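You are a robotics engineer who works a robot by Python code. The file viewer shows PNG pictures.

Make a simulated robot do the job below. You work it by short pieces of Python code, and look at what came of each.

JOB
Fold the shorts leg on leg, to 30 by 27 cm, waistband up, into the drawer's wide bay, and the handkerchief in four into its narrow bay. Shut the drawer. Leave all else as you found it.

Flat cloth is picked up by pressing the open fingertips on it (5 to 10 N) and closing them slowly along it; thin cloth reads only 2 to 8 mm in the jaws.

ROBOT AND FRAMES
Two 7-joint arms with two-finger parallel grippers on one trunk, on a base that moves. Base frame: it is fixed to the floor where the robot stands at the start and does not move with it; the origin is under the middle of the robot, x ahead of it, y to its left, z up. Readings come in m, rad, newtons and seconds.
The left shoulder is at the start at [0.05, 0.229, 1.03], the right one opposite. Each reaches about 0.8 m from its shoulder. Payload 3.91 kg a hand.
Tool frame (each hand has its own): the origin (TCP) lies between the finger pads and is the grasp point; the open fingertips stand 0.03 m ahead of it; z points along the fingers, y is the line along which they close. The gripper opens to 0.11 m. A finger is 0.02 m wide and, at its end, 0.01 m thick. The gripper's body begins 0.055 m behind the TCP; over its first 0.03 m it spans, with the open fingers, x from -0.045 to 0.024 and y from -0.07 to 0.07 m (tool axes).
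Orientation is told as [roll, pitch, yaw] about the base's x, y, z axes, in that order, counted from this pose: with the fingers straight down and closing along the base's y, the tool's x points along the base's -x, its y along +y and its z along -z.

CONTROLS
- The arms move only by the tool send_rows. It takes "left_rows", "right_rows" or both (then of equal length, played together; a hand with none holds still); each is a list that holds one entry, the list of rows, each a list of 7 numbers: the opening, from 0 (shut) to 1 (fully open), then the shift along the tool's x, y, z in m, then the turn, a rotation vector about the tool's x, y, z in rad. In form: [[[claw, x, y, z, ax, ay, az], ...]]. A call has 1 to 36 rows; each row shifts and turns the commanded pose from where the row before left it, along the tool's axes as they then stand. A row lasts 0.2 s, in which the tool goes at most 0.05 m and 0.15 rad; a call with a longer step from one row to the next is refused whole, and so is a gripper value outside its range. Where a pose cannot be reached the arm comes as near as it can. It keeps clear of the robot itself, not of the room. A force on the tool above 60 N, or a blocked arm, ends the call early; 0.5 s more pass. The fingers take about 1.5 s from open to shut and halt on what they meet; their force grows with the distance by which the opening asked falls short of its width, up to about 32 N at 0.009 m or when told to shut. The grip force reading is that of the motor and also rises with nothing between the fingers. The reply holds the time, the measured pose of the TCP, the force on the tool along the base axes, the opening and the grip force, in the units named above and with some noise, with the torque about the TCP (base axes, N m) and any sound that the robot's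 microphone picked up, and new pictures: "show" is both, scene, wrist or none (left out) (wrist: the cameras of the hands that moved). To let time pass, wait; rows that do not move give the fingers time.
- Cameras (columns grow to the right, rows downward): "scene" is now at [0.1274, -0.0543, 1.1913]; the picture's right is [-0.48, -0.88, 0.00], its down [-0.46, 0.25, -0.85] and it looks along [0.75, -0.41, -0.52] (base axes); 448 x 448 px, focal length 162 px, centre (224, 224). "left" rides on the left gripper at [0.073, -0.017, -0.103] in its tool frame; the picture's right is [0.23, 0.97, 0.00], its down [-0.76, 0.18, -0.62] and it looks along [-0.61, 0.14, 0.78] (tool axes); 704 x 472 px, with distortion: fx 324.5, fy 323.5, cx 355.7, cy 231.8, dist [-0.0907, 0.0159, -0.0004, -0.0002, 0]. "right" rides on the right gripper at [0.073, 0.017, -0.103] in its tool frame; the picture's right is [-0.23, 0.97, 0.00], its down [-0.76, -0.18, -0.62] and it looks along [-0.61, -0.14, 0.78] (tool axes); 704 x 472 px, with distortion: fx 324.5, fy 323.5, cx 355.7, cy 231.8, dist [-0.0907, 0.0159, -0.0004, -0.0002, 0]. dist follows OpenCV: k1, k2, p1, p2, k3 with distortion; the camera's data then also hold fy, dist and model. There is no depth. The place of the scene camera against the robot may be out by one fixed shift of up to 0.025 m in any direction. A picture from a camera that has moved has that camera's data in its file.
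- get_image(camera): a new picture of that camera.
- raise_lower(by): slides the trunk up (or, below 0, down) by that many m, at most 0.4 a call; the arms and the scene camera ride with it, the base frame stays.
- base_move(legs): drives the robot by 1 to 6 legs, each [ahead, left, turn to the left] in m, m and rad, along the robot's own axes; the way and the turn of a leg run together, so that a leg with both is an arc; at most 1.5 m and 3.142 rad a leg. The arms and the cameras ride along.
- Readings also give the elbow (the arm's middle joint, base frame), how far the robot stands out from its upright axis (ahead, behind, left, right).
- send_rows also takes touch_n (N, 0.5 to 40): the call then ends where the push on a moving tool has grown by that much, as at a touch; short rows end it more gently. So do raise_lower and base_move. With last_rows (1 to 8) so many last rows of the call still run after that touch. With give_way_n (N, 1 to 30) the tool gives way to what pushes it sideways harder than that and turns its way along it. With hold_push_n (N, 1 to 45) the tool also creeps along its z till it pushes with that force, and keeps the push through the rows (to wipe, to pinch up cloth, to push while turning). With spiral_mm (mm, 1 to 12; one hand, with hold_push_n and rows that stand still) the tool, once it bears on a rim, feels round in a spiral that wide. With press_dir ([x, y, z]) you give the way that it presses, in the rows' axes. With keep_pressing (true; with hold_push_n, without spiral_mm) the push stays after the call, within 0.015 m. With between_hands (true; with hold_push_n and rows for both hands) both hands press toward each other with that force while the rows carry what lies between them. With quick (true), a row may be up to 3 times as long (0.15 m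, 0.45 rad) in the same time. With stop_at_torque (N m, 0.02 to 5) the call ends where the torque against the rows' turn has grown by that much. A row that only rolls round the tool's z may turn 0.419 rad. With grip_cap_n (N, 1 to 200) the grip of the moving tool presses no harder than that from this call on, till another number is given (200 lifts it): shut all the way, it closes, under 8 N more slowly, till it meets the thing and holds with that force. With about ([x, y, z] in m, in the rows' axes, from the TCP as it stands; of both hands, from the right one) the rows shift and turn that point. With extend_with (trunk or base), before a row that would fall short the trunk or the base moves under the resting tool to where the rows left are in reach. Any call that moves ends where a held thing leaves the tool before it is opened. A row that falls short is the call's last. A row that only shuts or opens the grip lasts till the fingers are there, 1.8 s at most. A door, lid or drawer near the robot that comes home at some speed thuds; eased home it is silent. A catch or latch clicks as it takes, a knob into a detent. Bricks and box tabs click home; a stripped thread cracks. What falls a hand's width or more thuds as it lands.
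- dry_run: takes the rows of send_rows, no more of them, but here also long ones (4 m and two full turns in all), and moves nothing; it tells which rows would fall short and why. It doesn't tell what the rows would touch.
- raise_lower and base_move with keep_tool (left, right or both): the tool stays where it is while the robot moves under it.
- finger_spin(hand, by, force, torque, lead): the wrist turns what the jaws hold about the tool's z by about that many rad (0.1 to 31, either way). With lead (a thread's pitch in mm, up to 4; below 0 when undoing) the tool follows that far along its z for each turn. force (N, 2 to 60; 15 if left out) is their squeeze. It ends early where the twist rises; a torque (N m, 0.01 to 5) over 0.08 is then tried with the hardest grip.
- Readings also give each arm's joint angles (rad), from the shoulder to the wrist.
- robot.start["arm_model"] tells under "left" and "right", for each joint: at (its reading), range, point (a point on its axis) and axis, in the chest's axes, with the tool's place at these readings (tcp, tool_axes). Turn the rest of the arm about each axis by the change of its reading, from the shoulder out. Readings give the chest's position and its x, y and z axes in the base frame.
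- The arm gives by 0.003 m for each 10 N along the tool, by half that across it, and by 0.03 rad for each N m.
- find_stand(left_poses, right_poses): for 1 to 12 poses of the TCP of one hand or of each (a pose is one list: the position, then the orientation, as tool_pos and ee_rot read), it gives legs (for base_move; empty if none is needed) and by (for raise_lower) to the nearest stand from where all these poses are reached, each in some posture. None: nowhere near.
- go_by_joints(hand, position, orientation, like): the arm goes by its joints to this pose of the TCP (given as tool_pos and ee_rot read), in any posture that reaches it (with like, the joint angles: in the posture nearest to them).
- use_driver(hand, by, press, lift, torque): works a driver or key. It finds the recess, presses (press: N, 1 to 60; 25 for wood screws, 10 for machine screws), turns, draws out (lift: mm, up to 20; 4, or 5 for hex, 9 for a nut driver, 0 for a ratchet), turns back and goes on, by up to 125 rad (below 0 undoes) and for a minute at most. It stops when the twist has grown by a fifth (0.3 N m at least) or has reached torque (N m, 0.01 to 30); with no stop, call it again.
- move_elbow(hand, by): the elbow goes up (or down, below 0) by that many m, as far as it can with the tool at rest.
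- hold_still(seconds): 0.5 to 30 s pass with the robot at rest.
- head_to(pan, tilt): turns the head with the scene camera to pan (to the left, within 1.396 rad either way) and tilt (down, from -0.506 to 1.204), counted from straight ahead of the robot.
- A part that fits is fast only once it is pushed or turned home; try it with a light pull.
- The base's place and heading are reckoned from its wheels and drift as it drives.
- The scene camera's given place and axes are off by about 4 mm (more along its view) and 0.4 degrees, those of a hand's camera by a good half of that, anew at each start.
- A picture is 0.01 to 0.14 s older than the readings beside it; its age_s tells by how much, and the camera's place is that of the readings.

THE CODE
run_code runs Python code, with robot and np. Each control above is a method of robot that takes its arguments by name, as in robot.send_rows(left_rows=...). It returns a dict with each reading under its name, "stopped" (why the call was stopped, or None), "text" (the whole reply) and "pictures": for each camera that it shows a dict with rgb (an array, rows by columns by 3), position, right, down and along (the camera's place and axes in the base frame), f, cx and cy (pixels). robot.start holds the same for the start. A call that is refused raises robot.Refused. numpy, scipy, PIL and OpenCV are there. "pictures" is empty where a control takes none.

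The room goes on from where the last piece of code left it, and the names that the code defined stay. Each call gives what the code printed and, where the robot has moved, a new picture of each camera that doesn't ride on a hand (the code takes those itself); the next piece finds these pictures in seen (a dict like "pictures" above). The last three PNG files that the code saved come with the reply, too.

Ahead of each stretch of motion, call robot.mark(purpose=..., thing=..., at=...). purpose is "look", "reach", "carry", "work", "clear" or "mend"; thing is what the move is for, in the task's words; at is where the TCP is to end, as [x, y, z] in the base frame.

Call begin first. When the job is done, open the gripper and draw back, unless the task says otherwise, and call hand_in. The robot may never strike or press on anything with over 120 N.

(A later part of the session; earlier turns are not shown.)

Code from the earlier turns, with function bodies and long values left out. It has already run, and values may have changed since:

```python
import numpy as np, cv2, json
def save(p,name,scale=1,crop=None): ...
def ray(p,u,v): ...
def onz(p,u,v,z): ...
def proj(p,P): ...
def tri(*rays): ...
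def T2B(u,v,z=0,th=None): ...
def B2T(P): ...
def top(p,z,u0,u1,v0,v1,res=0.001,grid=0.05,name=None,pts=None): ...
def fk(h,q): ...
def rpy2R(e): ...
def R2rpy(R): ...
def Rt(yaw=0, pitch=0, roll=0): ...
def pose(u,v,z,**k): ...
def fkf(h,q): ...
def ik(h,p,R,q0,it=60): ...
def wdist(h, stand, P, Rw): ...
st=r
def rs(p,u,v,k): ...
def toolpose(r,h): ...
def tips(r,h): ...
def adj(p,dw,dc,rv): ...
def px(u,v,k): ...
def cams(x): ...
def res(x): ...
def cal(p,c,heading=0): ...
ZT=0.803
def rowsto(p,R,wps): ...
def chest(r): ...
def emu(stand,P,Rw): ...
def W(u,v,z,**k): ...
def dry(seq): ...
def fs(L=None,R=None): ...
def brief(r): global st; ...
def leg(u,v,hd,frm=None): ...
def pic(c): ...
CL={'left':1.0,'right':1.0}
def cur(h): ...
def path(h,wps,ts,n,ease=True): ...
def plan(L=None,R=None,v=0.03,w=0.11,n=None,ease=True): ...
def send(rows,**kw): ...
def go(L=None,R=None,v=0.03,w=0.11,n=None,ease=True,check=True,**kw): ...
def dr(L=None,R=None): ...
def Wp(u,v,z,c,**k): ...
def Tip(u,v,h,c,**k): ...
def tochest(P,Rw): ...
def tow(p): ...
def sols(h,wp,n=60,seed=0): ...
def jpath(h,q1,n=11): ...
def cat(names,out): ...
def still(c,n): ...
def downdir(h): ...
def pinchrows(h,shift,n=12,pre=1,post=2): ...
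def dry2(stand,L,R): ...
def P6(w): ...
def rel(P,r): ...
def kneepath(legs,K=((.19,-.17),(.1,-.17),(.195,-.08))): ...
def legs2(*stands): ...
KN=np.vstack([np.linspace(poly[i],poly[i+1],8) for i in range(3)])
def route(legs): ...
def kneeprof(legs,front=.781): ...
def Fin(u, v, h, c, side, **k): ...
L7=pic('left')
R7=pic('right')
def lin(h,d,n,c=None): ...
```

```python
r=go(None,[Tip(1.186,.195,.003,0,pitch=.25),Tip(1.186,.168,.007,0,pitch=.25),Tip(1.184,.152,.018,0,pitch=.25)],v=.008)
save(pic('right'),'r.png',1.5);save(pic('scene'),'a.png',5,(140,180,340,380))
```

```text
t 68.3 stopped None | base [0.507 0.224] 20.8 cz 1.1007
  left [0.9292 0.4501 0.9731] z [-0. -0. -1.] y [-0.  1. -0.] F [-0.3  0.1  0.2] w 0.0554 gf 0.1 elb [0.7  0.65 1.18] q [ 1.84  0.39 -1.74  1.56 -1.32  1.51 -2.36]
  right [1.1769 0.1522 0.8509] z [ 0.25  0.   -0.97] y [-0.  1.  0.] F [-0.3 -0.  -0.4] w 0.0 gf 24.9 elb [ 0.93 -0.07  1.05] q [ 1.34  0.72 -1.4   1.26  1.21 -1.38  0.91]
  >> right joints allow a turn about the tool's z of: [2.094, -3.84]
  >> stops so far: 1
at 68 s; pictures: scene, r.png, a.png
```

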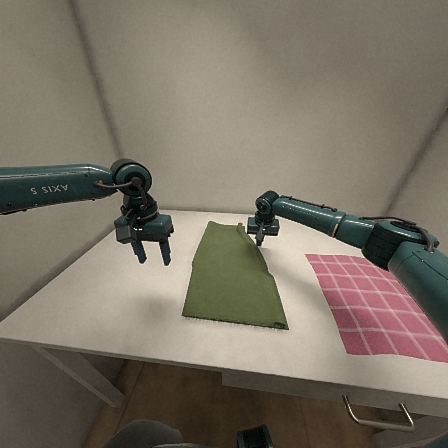

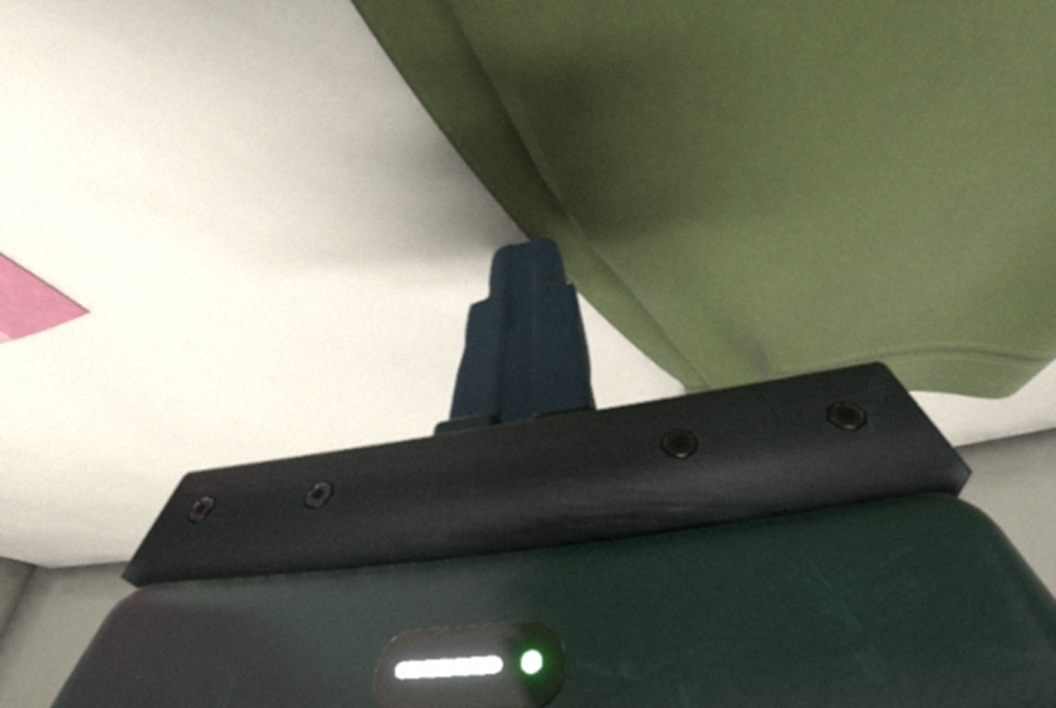

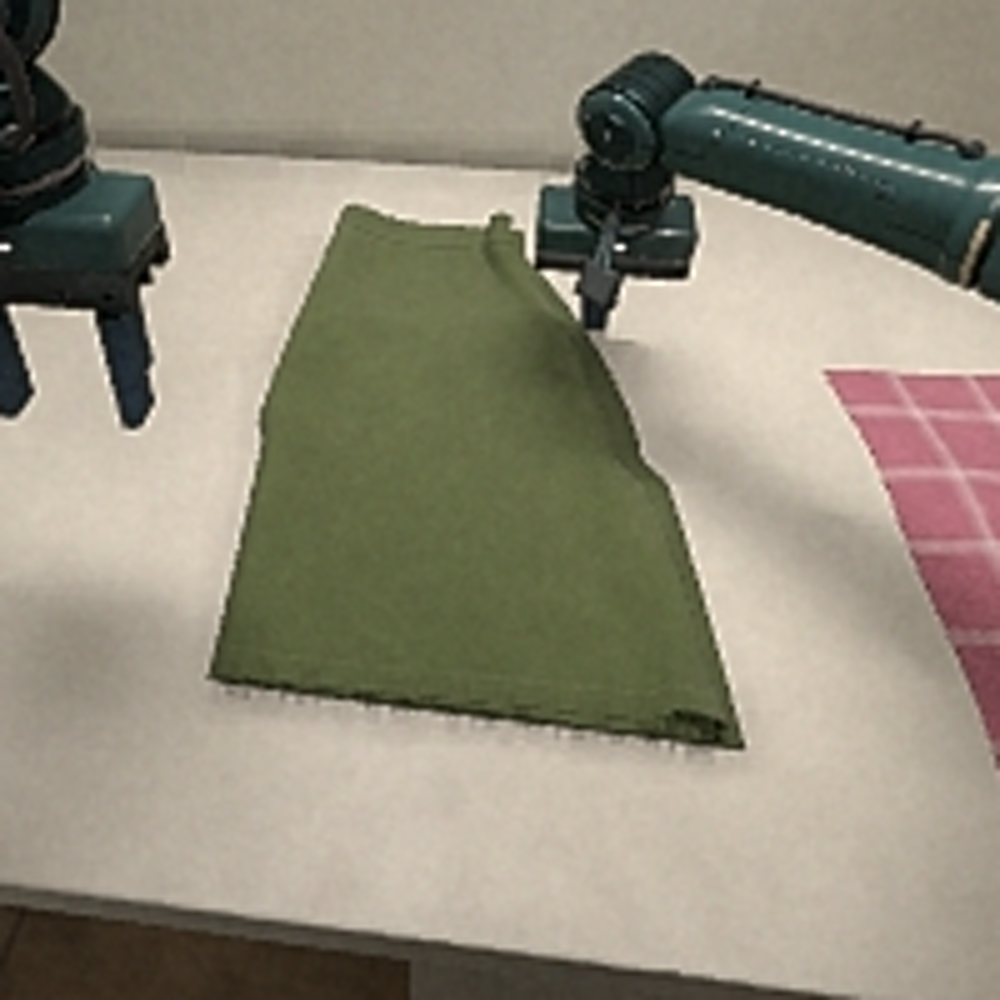

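```python
S8=pic('scene');L8=pic('left');R8=pic('right')
def avgpic(c,n=6):
    ps=[pic(c) for _ in range(n)];p=ps[-1];p['rgb']=np.mean([q['rgb'] for q in ps],0).astype('u1');return p
S8=avgpic('scene')
top(S8,ZT+.002,0.75,1.45,-0.45,0.5,res=0.0009,name='t.png');save(L8,'l.png',1.5)
top(L8,ZT+.003,0.8,1.45,0.0,0.5,res=0.0008,name='tl.png');top(R8,ZT+.002,0.8,1.45,0.0,0.5,res=0.0008,name='tr.png');cat(['tl.png','tr.png'],'t2.png')
```

```text
at 68 s; pictures: t.png, l.png, t2.png
```

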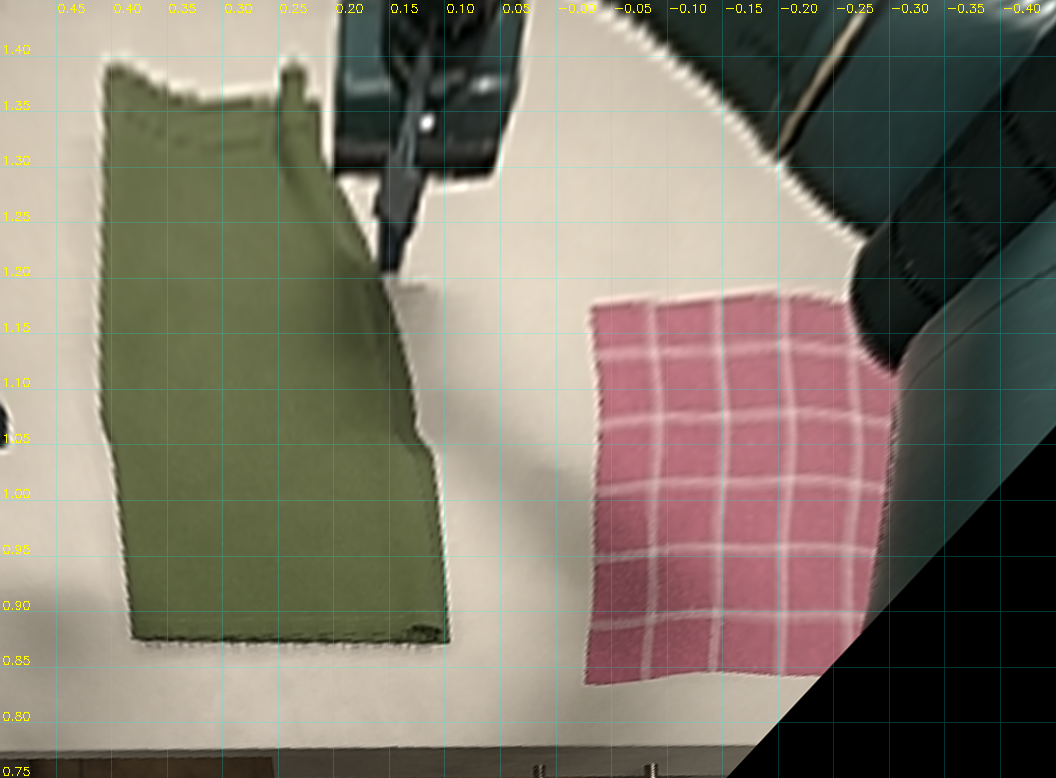

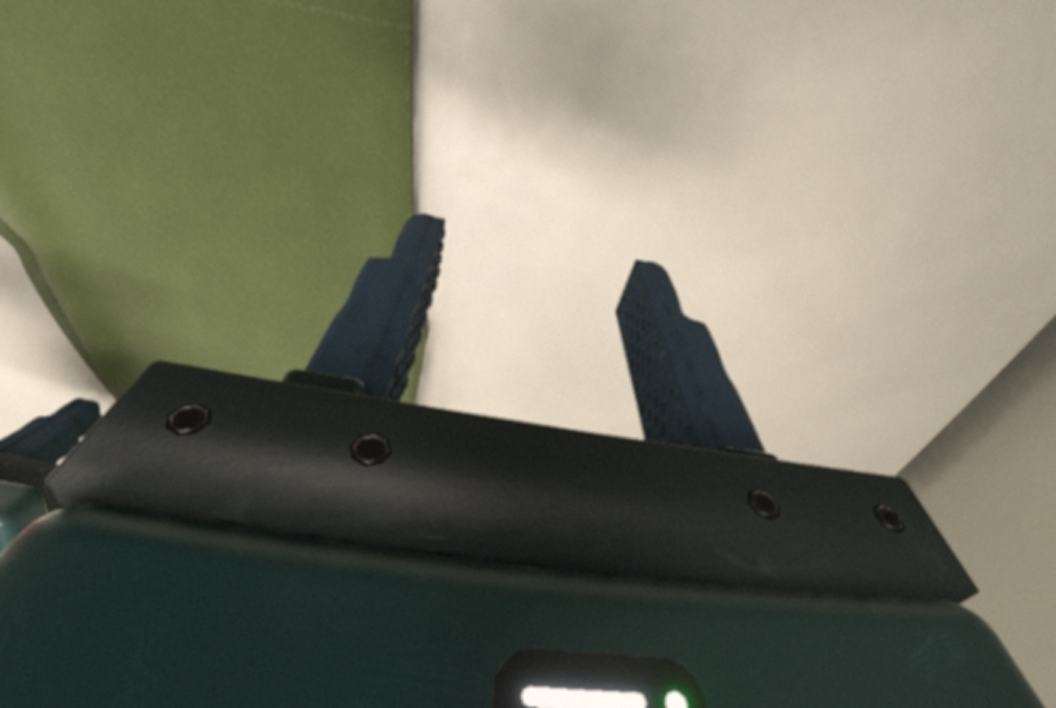

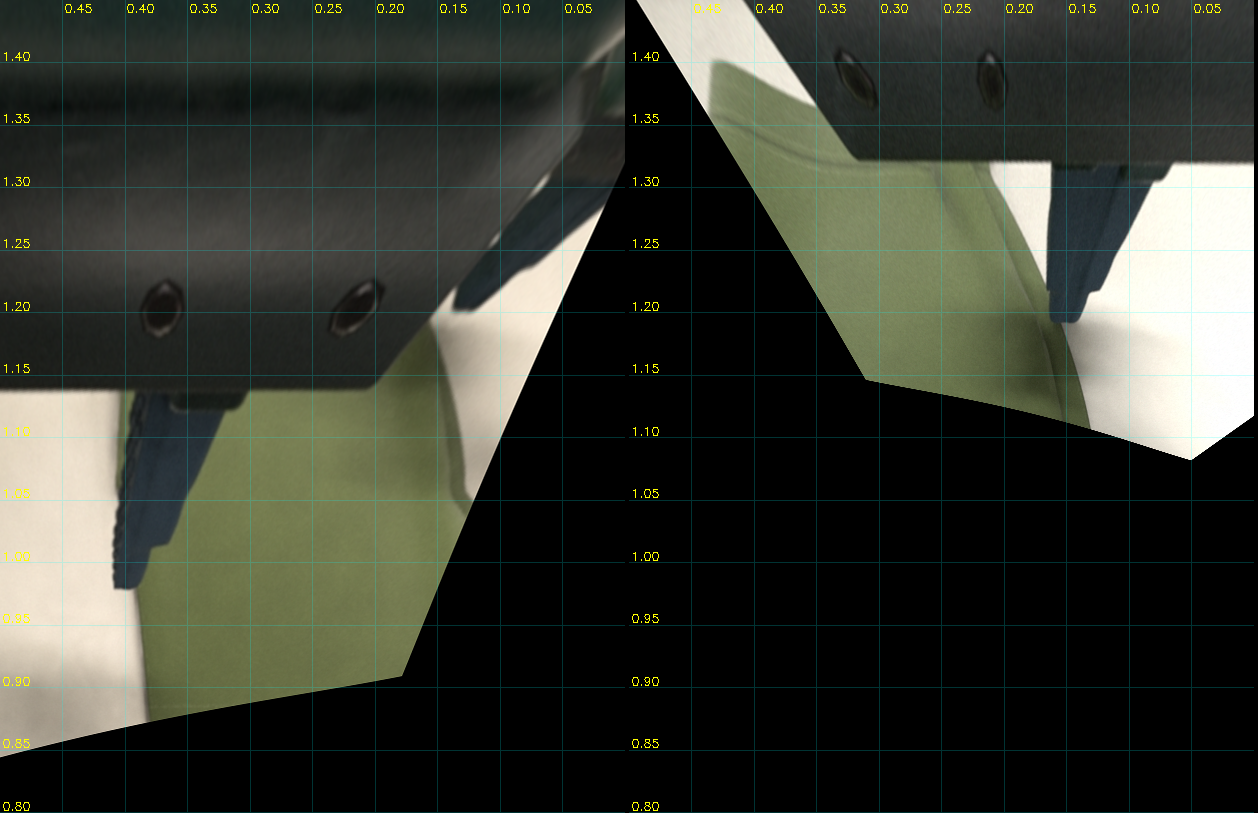

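```python
KN=np.vstack([KN[:24],KN[:24]*[1,-1]])
cz=st['chest position'][2]
for B in((0.50,0.03,-25,cz),(0.50,0.0,-20,cz),(0.50,0.04,-32,cz)):
    Lq=[Tip(1.155,-.197,.1,0,pitch=.35),Tip(1.155,-.197,0,0,pitch=.35),Tip(1.11,-.2,.18,0,pitch=.3),Tip(1.10,-.12,.09,0,pitch=.3,roll=-.3),Tip(1.10,-.04,.015,0,pitch=.3,roll=-.7)]
    Rq=[Tip(.865,-.197,.1,0),Tip(.865,-.197,0,0),Tip(.82,-.2,.18,0),Tip(.81,-.12,.09,0,roll=-.3),Tip(.81,-.04,.015,0,roll=-.7)]
    print(B,dry2(B,Lq,Rq)[:400],wdist('left',(B[0],B[1],np.radians(B[2]),cz),*Lq[1][:2])[0])
    print(kneeprof(legs2((.495,.16,-5),B[:3])))
```

```text
(0.5, 0.03, -25, 1.1007) right hand would fall short: row 5 (row 5: joint 2, 6 at its end (1 is at the shoulder); short by 0.003 m and 0.017 rad; the last pose is in reach with the trunk moved by -0.1 m; ) 0.6087499661129732
[0.045 0.049 0.054 0.06  0.064 0.064 0.062 0.059 0.06  0.066 0.064 0.062 0.059 0.057 0.054 0.051 0.048 0.045 0.044 0.043]
(0.5, 0.0, -20, 1.1007) right hand would fall short: row 5 (row 5: joint 2, 6 at its end (1 is at the shoulder); short by 0.006 m and 0.017 rad; no clear posture reaches the last pose from here; it does with the base 0.0 m ahead and 0.1 to the left; it does with the tool turned by [0.122, 0.192, -0.122] rad about the base axes; ) 0.6088766245644961
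[0.045 0.049 0.054 0.06  0.064 0.064 0.062 0.059 0.06  0.066 0.063 0.059 0.055 0.053 0.055 0.056 0.054 0.052 0.05  0.034]
(0.5, 0.04, -32, 1.1007) right hand would fall short: row 5 (row 5: joint 2, 6 at its end (1 is at the shoulder); short by 0.021 m and 0.07 rad; no clear posture reaches the last pose from here; it does with the base 0.0 m ahead and 0.1 to the left; it does with the tool turned by [0.227, 0.14, 0.0] rad about the base axes; ) 0.5873435779763446
[0.045 0.049 0.054 0.06  0.064 0.064 0.062 0.059 0.06  0.066 0.065 0.063 0.058 0.052 0.047 0.043 0.04  0.038 0.037 0.032]
at 68 s; pictures: scene
```

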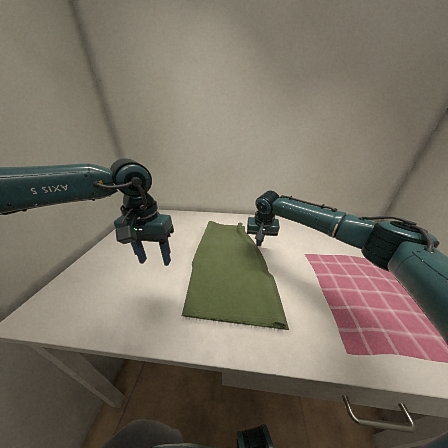

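```python
B=(0.505,0.0,-27,cz)
Lq=[Tip(1.155,-.197,.1,0,pitch=.42),Tip(1.155,-.197,0,0,pitch=.42),Tip(1.11,-.25,.18,0,pitch=.42),Tip(1.10,-.16,.09,0,pitch=.35,roll=-.3),Tip(1.10,-.085,.015,0,pitch=.3,roll=-.7)]
Rq=[Tip(.865,-.197,.1,0),Tip(.865,-.197,0,0),Tip(.82,-.25,.18,0),Tip(.81,-.16,.09,0,roll=-.3),Tip(.81,-.085,.015,0,roll=-.7)]
print(dry2(B,Lq,Rq))
lgs=legs2((.495,.15,-6),B[:3]);print(kneeprof(lgs))
Lh=emu(B,*Tip(1.145,-.197,.085,0,pitch=.42)[:2])+(.45,);Rh=emu(B,*Tip(.865,-.197,.085,0)[:2])+(.45,)
print(B2T(Lh[0]),B2T(Rh[0]))
Rmid=Tip(1.07,.2,.09,.2,pitch=.12,yaw=.35);Lmid=Tip(1.04,.51,.12,.45,pitch=.2,yaw=.45)
rows=plan([Lmid,Lh],[Rmid,Rh]);t=robot.dry_run(**rows)['text'];print(t)
if 'every row' in t:
    robot.mark(purpose="reach",thing="handkerchief, both ends of its middle line",at=list(Tip(.865,-.197,0,0)[0]))
    send(rows)
    brief(robot.base_move(legs=lgs))
    S9=avgpic('scene');L9=pic('left');R9=pic('right')
    top(S9,ZT,0.75,1.3,-0.45,0.1,res=0.001,name='ts.png');top(L9,ZT,0.75,1.3,-0.45,0.1,res=0.001,name='tl.png');top(R9,ZT,0.75,1.3,-0.45,0.1,res=0.001,name='tr.png');cat(['ts.png','tl.png','tr.png'],'t.png')
```

```text
every row is in reach
[0.045 0.049 0.054 0.06  0.061 0.06  0.057 0.055 0.059 0.065 0.062 0.058 0.054 0.053 0.048 0.044 0.041 0.038 0.027 0.016]
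[1.0734 0.5531 0.9154] [0.8935 0.3547 0.918 ]
every row is in reach
t 71.4 stopped None | base [0.507 0.224] 20.8 cz 1.101
  left [1.0733 0.5525 0.9153] z [ 0.28  0.3  -0.91] y [-0.74  0.67 -0.  ] F [ 0.9 -1.  -0.1] w 0.0507 gf 0.0 elb [0.74 0.6  1.14] q [ 1.72  0.19 -1.92  1.03 -1.69  1.26 -1.78]
  right [0.8935 0.3559 0.9161] z [ 0.   -0.01 -1.  ] y [-0.74  0.67 -0.01] F [ 0.2  0.1 -0.2] w 0.0491 gf 0.0 elb [0.94 0.06 1.07] q [ 1.44  0.3  -1.41  1.74  1.47 -1.72  0.96]
  >> left joints allow a turn about the tool's z of: [1.222, -4.712]
  >> right joints allow a turn about the tool's z of: [2.094, -3.84]
  >> stops so far: 1
t 74.7 stopped None | base [0.504 0.   ] -27.2 cz 1.1011
  left [ 1.129  -0.2021  0.9155] z [ 0.41 -0.01 -0.91] y [ 0.01  1.   -0.  ] F [-0.2 -0.9 -0.5] w 0.0507 gf 0.1 elb [0.94 0.07 1.14] q [ 1.72  0.19 -1.92  1.03 -1.69  1.26 -1.78]
  right [ 0.8623 -0.1995  0.9161] z [-0.   -0.01 -1.  ] y [ 0.01  1.   -0.01] F [ 0.1  0.1 -0.2] w 0.0491 gf 0.0 elb [ 0.67 -0.43  1.07] q [ 1.44  0.3  -1.41  1.74  1.47 -1.72  0.96]
  >> stops so far: 1
at 75 s; pictures: scene, t.png
```

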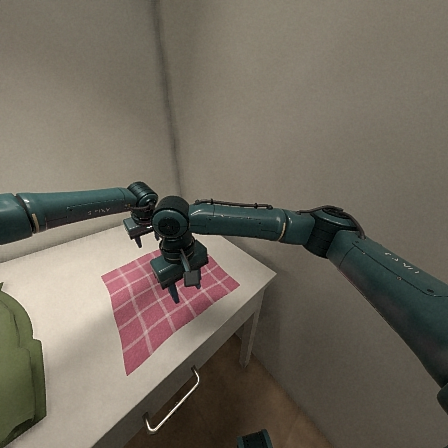

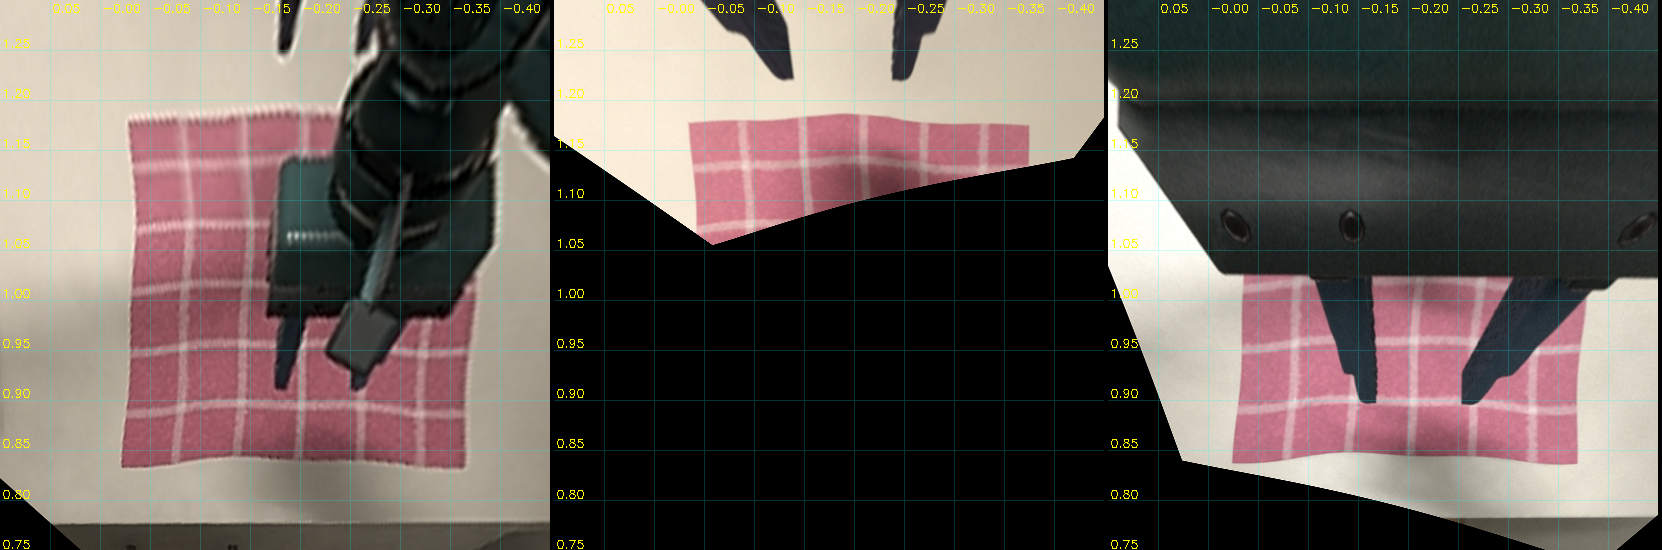

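```python
robot.mark(purpose="reach",thing="handkerchief, both ends of its middle line",at=list(Tip(.868,-.197,0,0)[0]))
r=go([Tip(1.163,-.205,.03,.45,pitch=.42),Tip(1.165,-.205,.006,.45,pitch=.42)],[Tip(.868,-.197,.03,.45),Tip(.868,-.197,.003,.45)],v=.015)
pd=np.array(downdir('left'))+np.array(downdir('right'));pd=list(map(float,pd/np.linalg.norm(pd)))
r=send({'left_rows':still(.45,6),'right_rows':still(.45,6)},hold_push_n=6,press_dir=pd)
L9=pic('left');R9=pic('right');save(L9,'l.png',1.2);save(R9,'r.png',1.2)
```

```text
t 76.4 stopped None | base [0.504 0.   ] -27.3 cz 1.1011
  left [ 1.1535 -0.2056  0.8364] z [ 0.41 -0.   -0.91] y [ 0.  1. -0.] F [-0.  -1.3 -0.3] w 0.0507 gf 0.1 elb [0.93 0.05 1.09] q [ 1.55  0.11 -1.95  0.79 -1.73  1.13 -1.86]
  right [ 0.8678 -0.1981  0.836 ] z [ 0. -0. -1.] y [0. 1. 0.] F [ 0.   0.  -0.2] w 0.0491 gf 0.1 elb [ 0.67 -0.42  1.02] q [ 1.31  0.29 -1.51  1.7   1.32 -1.59  0.92]
  >> left joints allow a turn about the tool's z of: [1.047, -4.887]
  >> right joints allow a turn about the tool's z of: [2.269, -3.84]
  >> stops so far: 1
t 77.7 stopped None | base [ 0.504 -0.   ] -27.3 cz 1.1012
  left [ 1.1539 -0.2066  0.8331] z [ 0.41 -0.   -0.91] y [ 0.  1. -0.] F [ 0.3 -1.6  6.8] w 0.0499 gf 0.2 elb [0.93 0.05 1.09] q [ 1.54  0.1  -1.95  0.78 -1.73  1.13 -1.87]
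  right [ 0.8652 -0.1975  0.8284] z [ 0.  0. -1.] y [0. 1. 0.] F [-0.7 -1.2  8. ] w 0.0491 gf 0.1 elb [ 0.67 -0.42  1.02] q [ 1.3   0.29 -1.51  1.7   1.31 -1.58  0.92]
  >> left joints allow a turn about the tool's z of: [1.047, -4.887]
  >> right joints allow a turn about the tool's z of: [2.269, -3.84]
  >> stops so far: 1
at 78 s; pictures: scene, l.png, r.png
```

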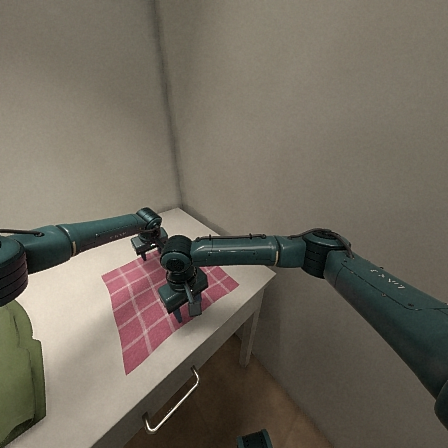

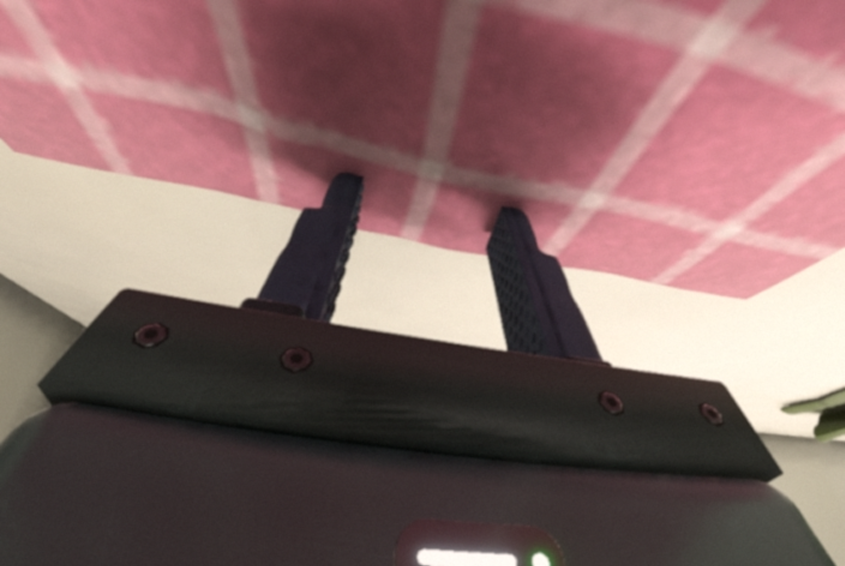

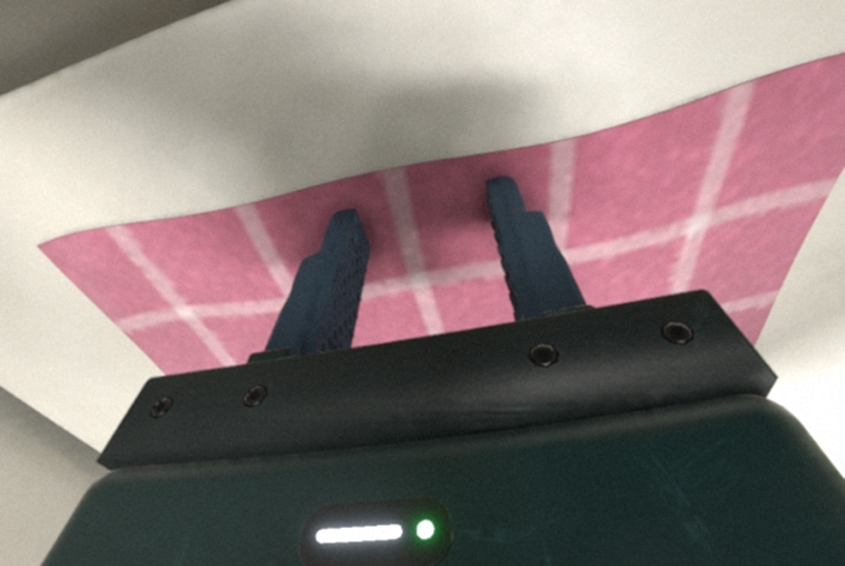

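```python
def closerows(h,n=9,shift=np.zeros(3),post=3):
    c0=CL[h];d=cur(h)[1].T@shift
    rows=[[float(c)]+list(map(float,d/n))+[0,0,0] for c in np.linspace(c0,.125,n+1)[1:]]
    return [rows+[[0.,0,0,0,0,0,0] for _ in range(post)]]
robot.mark(purpose="work",thing="handkerchief, pinch its middle line",at=st['right_tool_pos'])
r=send({'left_rows':closerows('left'),'right_rows':closerows('right')},hold_push_n=6,press_dir=pd)
L9=pic('left');R9=pic('right');save(L9,'l.png',1.2);save(R9,'r.png',1.2);save(pic('scene'),'a.png',5,(80,200,280,400))
```

```text
t 82.7 stopped None | base [0.504 0.   ] -27.3 cz 1.101
  left [ 1.1533 -0.2079  0.8335] z [ 0.41 -0.01 -0.91] y [ 0.01  1.   -0.01] F [-1.2 -2.9  5.5] w 0.0023 gf 32.2 elb [0.93 0.05 1.09] q [ 1.54  0.1  -1.95  0.78 -1.73  1.12 -1.87]
  right [ 0.8658 -0.1977  0.8284] z [ 0.01  0.   -1.  ] y [0. 1. 0.] F [-0.1 -1.2  7.5] w 0.002 gf 31.9 elb [ 0.67 -0.42  1.02] q [ 1.3   0.29 -1.51  1.7   1.3  -1.58  0.92]
  >> left joints allow a turn about the tool's z of: [1.047, -4.887]
  >> right joints allow a turn about the tool's z of: [2.269, -3.84]
  >> stops so far: 1
at 83 s; pictures: scene, l.png, r.png, a.png
```

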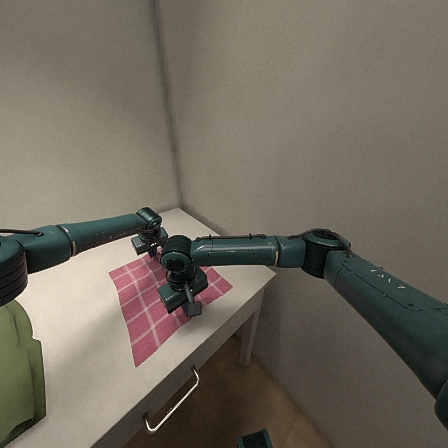

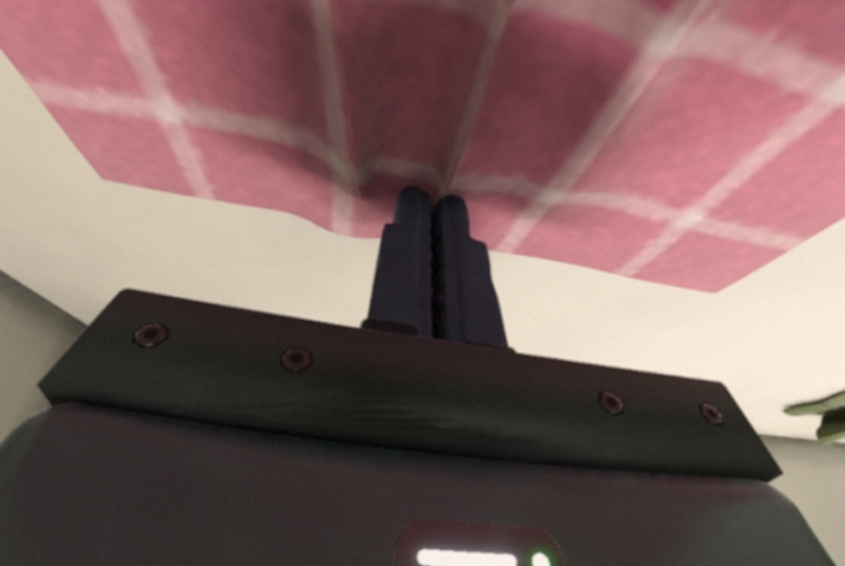

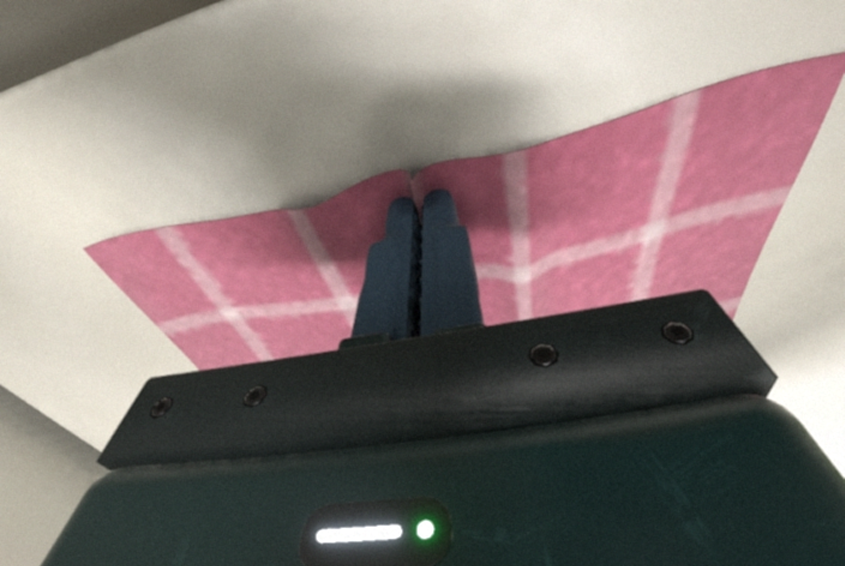

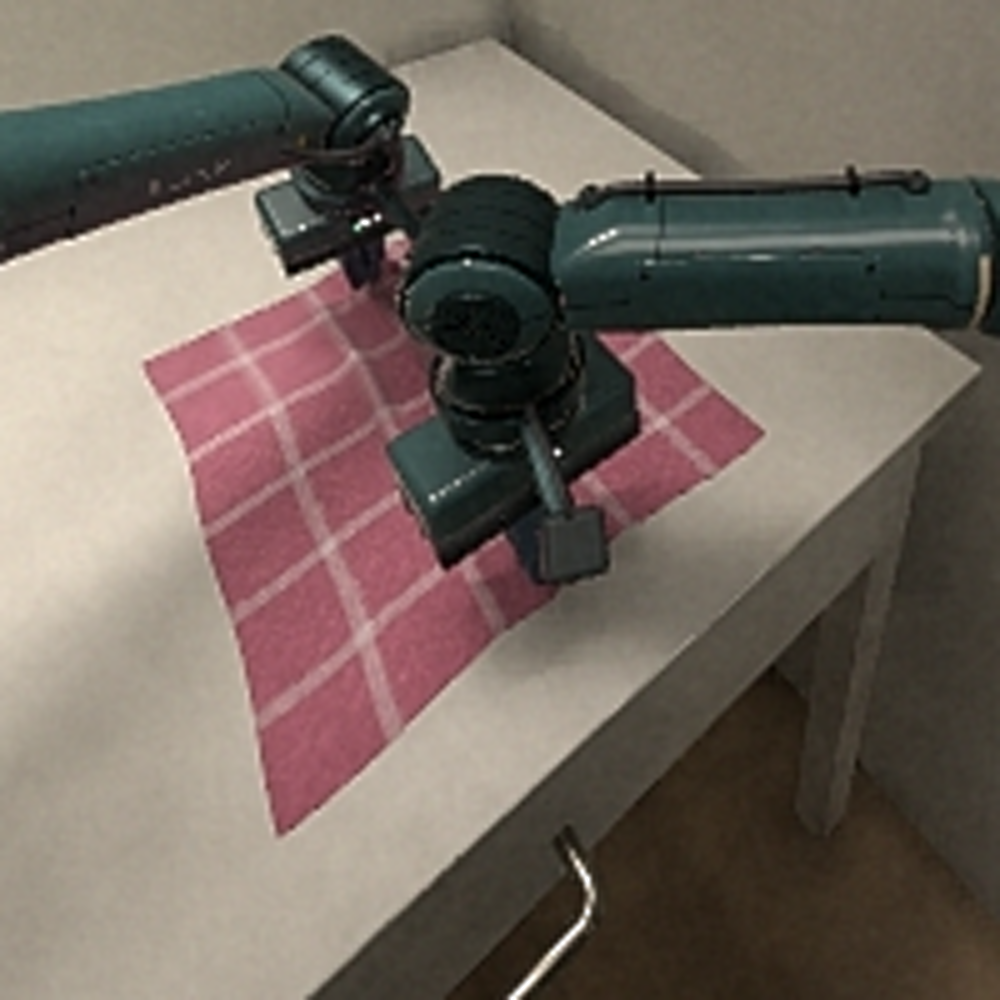

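```python
robot.mark(purpose="work",thing="fold the handkerchief in half",at=list(Tip(.867,-.195,.18,0)[0]))
r=go([Tip(1.166,-.204,.03,0,pitch=.42),Tip(1.166,-.192,.183,0,pitch=.42)],[Tip(.866,-.197,.024,0),Tip(.866,-.192,.178,0)],v=.015)
L9=pic('left');R9=pic('right');save(L9,'l.png',1.2);save(R9,'r.png',1.2);save(avgpic('scene'),'a.png',5,(80,180,280,380))
```

```text
t 86.4 stopped None | base [0.504 0.   ] -27.3 cz 1.1026
  left [ 1.1551 -0.1903  1.0086] z [ 0.4   0.01 -0.92] y [-0.01  1.    0.  ] F [-1.1 -1.1 -0.2] w 0.002 gf 32.4 elb [0.94 0.07 1.18] q [ 1.83  0.18 -1.85  0.87 -1.61  1.4  -1.96]
  right [ 0.8664 -0.1919  1.0076] z [-0.01  0.   -1.  ] y [ 0.  1. -0.] F [ 1.  -0.  -0.6] w 0.002 gf 32.1 elb [ 0.68 -0.42  1.14] q [ 1.67  0.26 -1.39  1.67  1.7  -1.77  0.96]
  >> left joints allow a turn about the tool's z of: [0.873, -4.887]
  >> right joints allow a turn about the tool's z of: [2.094, -3.84]
  >> stops so far: 1
at 87 s; pictures: scene, l.png, r.png, a.png
```

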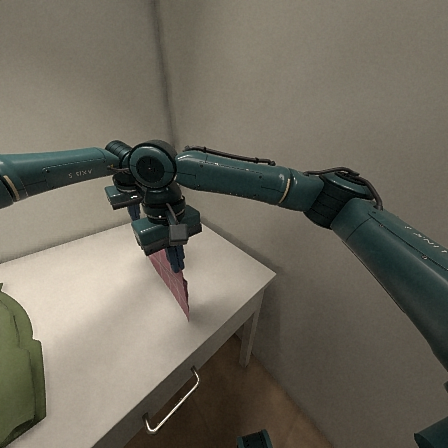

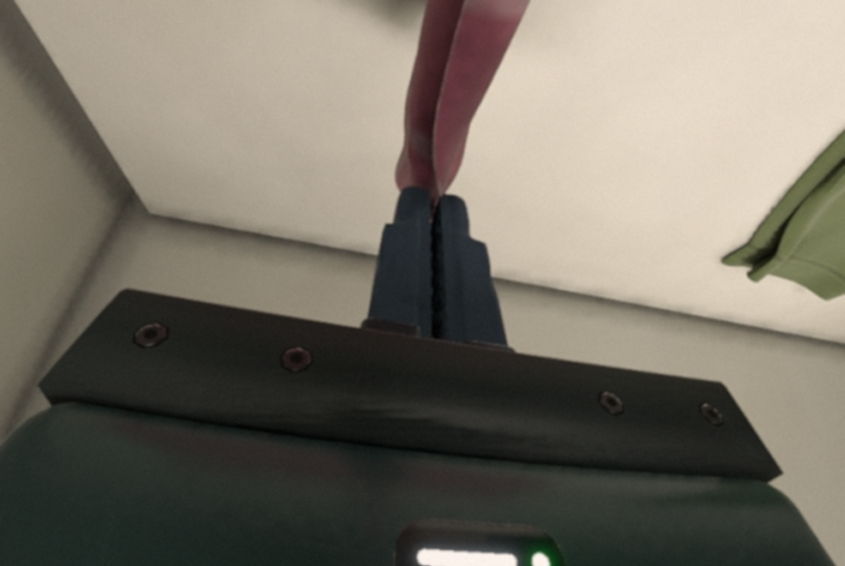

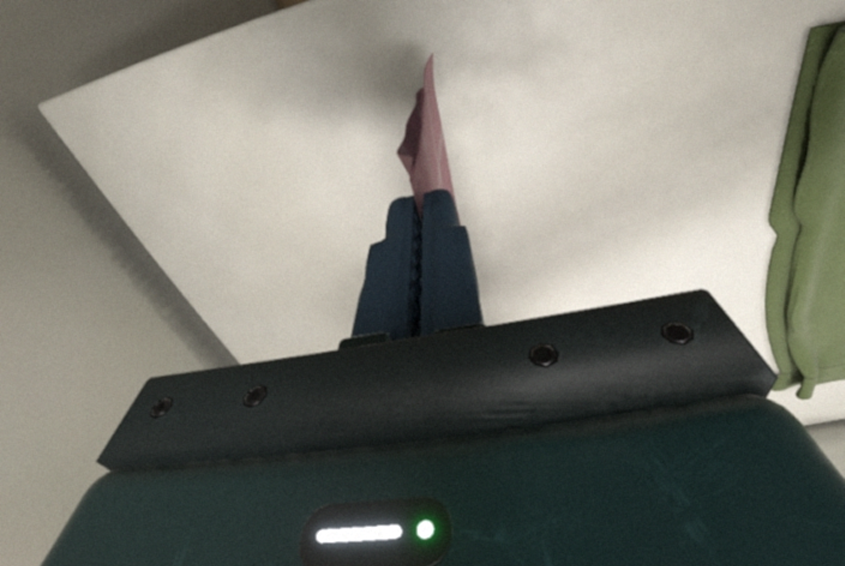

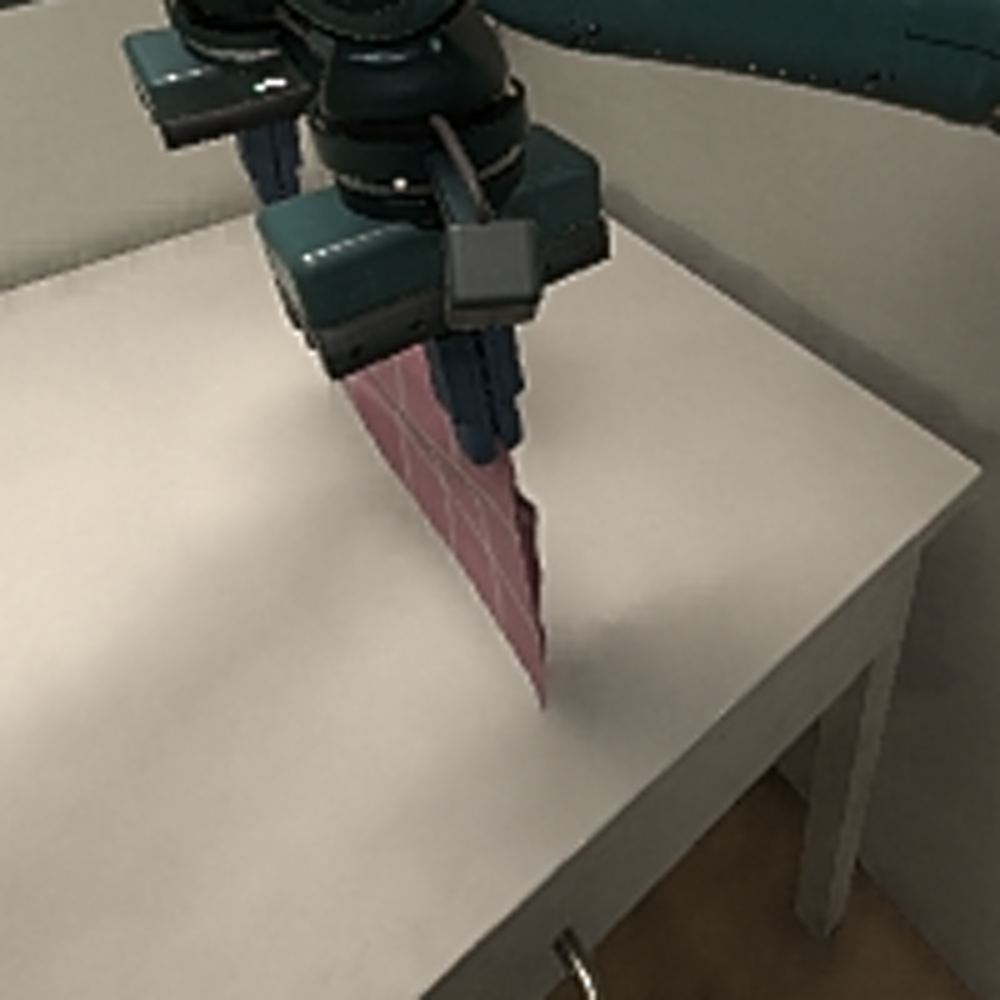

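```python
S9=pic('scene')
X_,e=tri(ray(S9,80+543/5-.4,180+710/5-.4),rs(R9,431,54,1.2));print(B2T(X_),e)
robot.mark(purpose="look",thing="place for the handkerchief, room for the trunk",at=st['right_tool_pos'])
brief(robot.head_to(pan=0.4,tilt=0.55))
S10=avgpic('scene');t=S10['rgb'];save((255*(t/255)**.7).astype('u1'),'a.png',3)
```

```text
[ 0.8357 -0.1756  0.8158] [0.0017251963132493239, 0.0017251963132494008]
t 88.1 stopped None | base [0.504 0.   ] -27.3 cz 1.1026
  left [ 1.1551 -0.1903  1.0086] z [ 0.4   0.01 -0.92] y [-0.01  1.    0.  ] F [-1.1 -1.1 -0.2] w 0.002 gf 32.3 elb [0.94 0.07 1.18] q [ 1.83  0.18 -1.85  0.87 -1.61  1.4  -1.96]
  right [ 0.8664 -0.1919  1.0076] z [-0.01  0.   -1.  ] y [ 0.  1. -0.] F [ 1.  -0.1 -0.4] w 0.002 gf 32.0 elb [ 0.68 -0.42  1.14] q [ 1.67  0.26 -1.39  1.67  1.7  -1.77  0.96]
  >> stops so far: 1
at 88 s; pictures: scene, a.png
```

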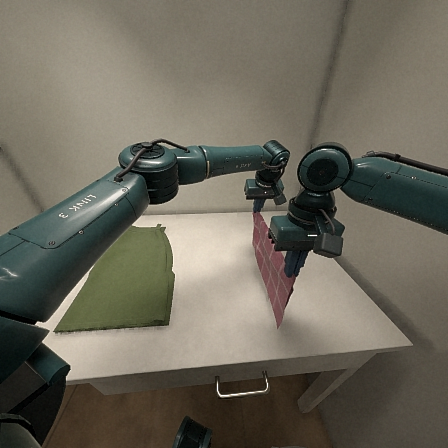

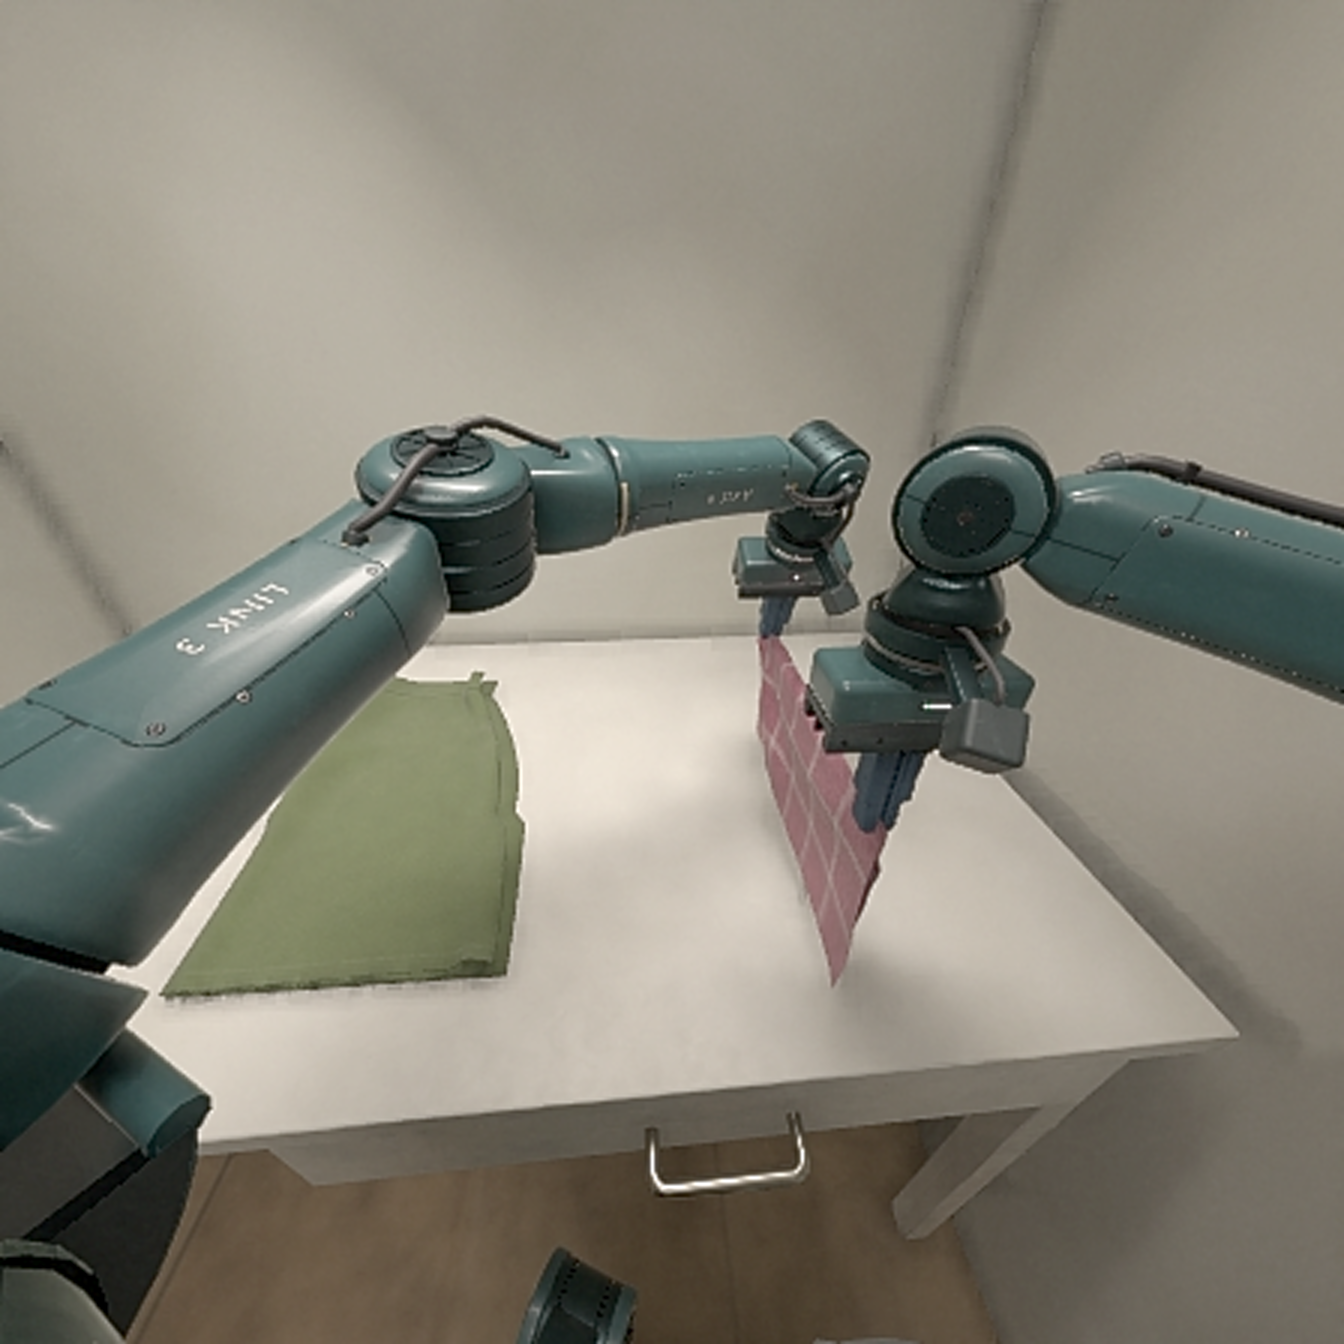

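```python
cz=st['chest position'][2]
def laypath(un,uf,v0,rl,pt=.42,ex=0):
    P=[(v0+.022,.155,0),(v0+.068,.122,rl*.2),(v0+.122,.064,rl*.6),(v0+.166+ex,.010,rl)]
    return [Tip(uf,v,h+.005,0,pitch=pt,roll=r_) for v,h,r_ in P],[Tip(un,v,h,0,roll=r_) for v,h,r_ in P]
for rl in(-.7,-.55,-.4):
    Lq,Rq=laypath(.791,1.092,-.192,rl)
    print(rl,dry2((.429,0,-27.3,cz),Lq,Rq)[:200])
```

```text
-0.7 right hand would fall short: row 4 (row 4: joint 2, 6 at its end (1 is at the shoulder); short by 0.053 m and 0.192 rad; no clear posture reaches the last pose from here; it does with the base 0.0 m a
-0.55 right hand would fall short: row 4 (row 4: joint 2, 6 at its end (1 is at the shoulder); short by 0.032 m and 0.087 rad; no clear posture reaches the last pose from here; it does with the base 0.071 m
-0.4 right hand would fall short: row 4 (row 4: joint 2 at its end (1 is at the shoulder); short by 0.007 m and 0.017 rad; no clear posture reaches the last pose from here; it does with the base 0.071 m ah
at 88 s; pictures: scene
```

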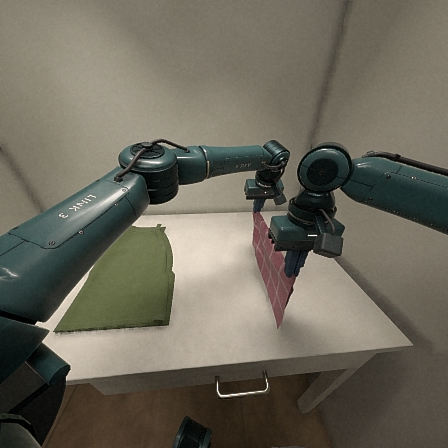

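```python
robot.mark(purpose="work",thing="lay the handkerchief down, folded in half",at=list(Tip(.791,-.03,.01,0,roll=-.33)[0]))
brief(robot.base_move(legs=[leg(.429,0.0,-27.3)]))
pl=B2T(cur('left')[0]+.03*cur('left')[1][:,2]);pr=B2T(cur('right')[0]+.03*cur('right')[1][:,2]);print(pl,pr)
Lq,Rq=laypath(.791,.791+pl[0]-pr[0],-.196,-.33)
rows=plan(Lq,Rq,v=.014);print(robot.dry_run(**rows)['text'])
```

```text
t 89.4 stopped None | base [ 0.43  -0.002] -27.6 cz 1.1026
  left [ 1.0802 -0.1901  1.0089] z [ 0.4   0.01 -0.92] y [-0.01  1.    0.  ] F [-1.5 -1.  -0.4] w 0.0023 gf 32.1 elb [0.86 0.07 1.18] q [ 1.83  0.18 -1.85  0.87 -1.61  1.4  -1.96]
  right [ 0.7915 -0.1915  1.0076] z [-0.01  0.   -1.  ] y [0. 1. 0.] F [ 0.8 -0.  -0.4] w 0.002 gf 31.7 elb [ 0.61 -0.42  1.14] q [ 1.67  0.26 -1.39  1.67  1.7  -1.77  0.96]
  >> stops so far: 1
[ 1.0923 -0.1899  0.9814] [ 0.7913 -0.1915  0.9776]
every row is in reach
at 89 s; pictures: scene
```

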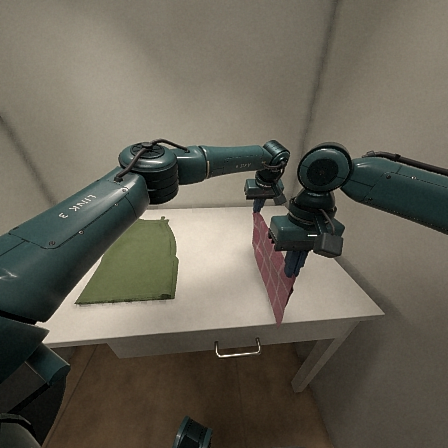

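```python
r=send(rows)
L9=pic('left');R9=pic('right');save(L9,'l.png',1.2);save(R9,'r.png',1.2);save(avgpic('scene'),'a.png',5,(150,180,350,380))
```

```text
t 94.7 stopped None | base [ 0.43  -0.002] -27.6 cz 1.1028
  left [ 1.0797 -0.021   0.8445] z [ 0.4  -0.3  -0.86] y [ 0.    0.95 -0.32] F [-1.5 -0.7  0.1] w 0.002 gf 31.7 elb [0.87 0.29 1.1 ] q [ 1.6   0.9  -1.92  1.58 -1.9   0.81 -1.73]
  right [ 0.7907 -0.02    0.8412] z [-0.   -0.32 -0.95] y [ 0.    0.95 -0.32] F [1.1 0.  0.1] w 0.002 gf 32.6 elb [ 0.68 -0.23  1.08] q [ 1.48 -0.4  -1.77  1.3   1.43 -1.7   1.24]
  >> left joints allow a turn about the tool's z of: [1.396, -4.887]
  >> right joints allow a turn about the tool's z of: [1.745, -4.189]
  >> stops so far: 1
at 95 s; pictures: scene, l.png, r.png, a.png
```

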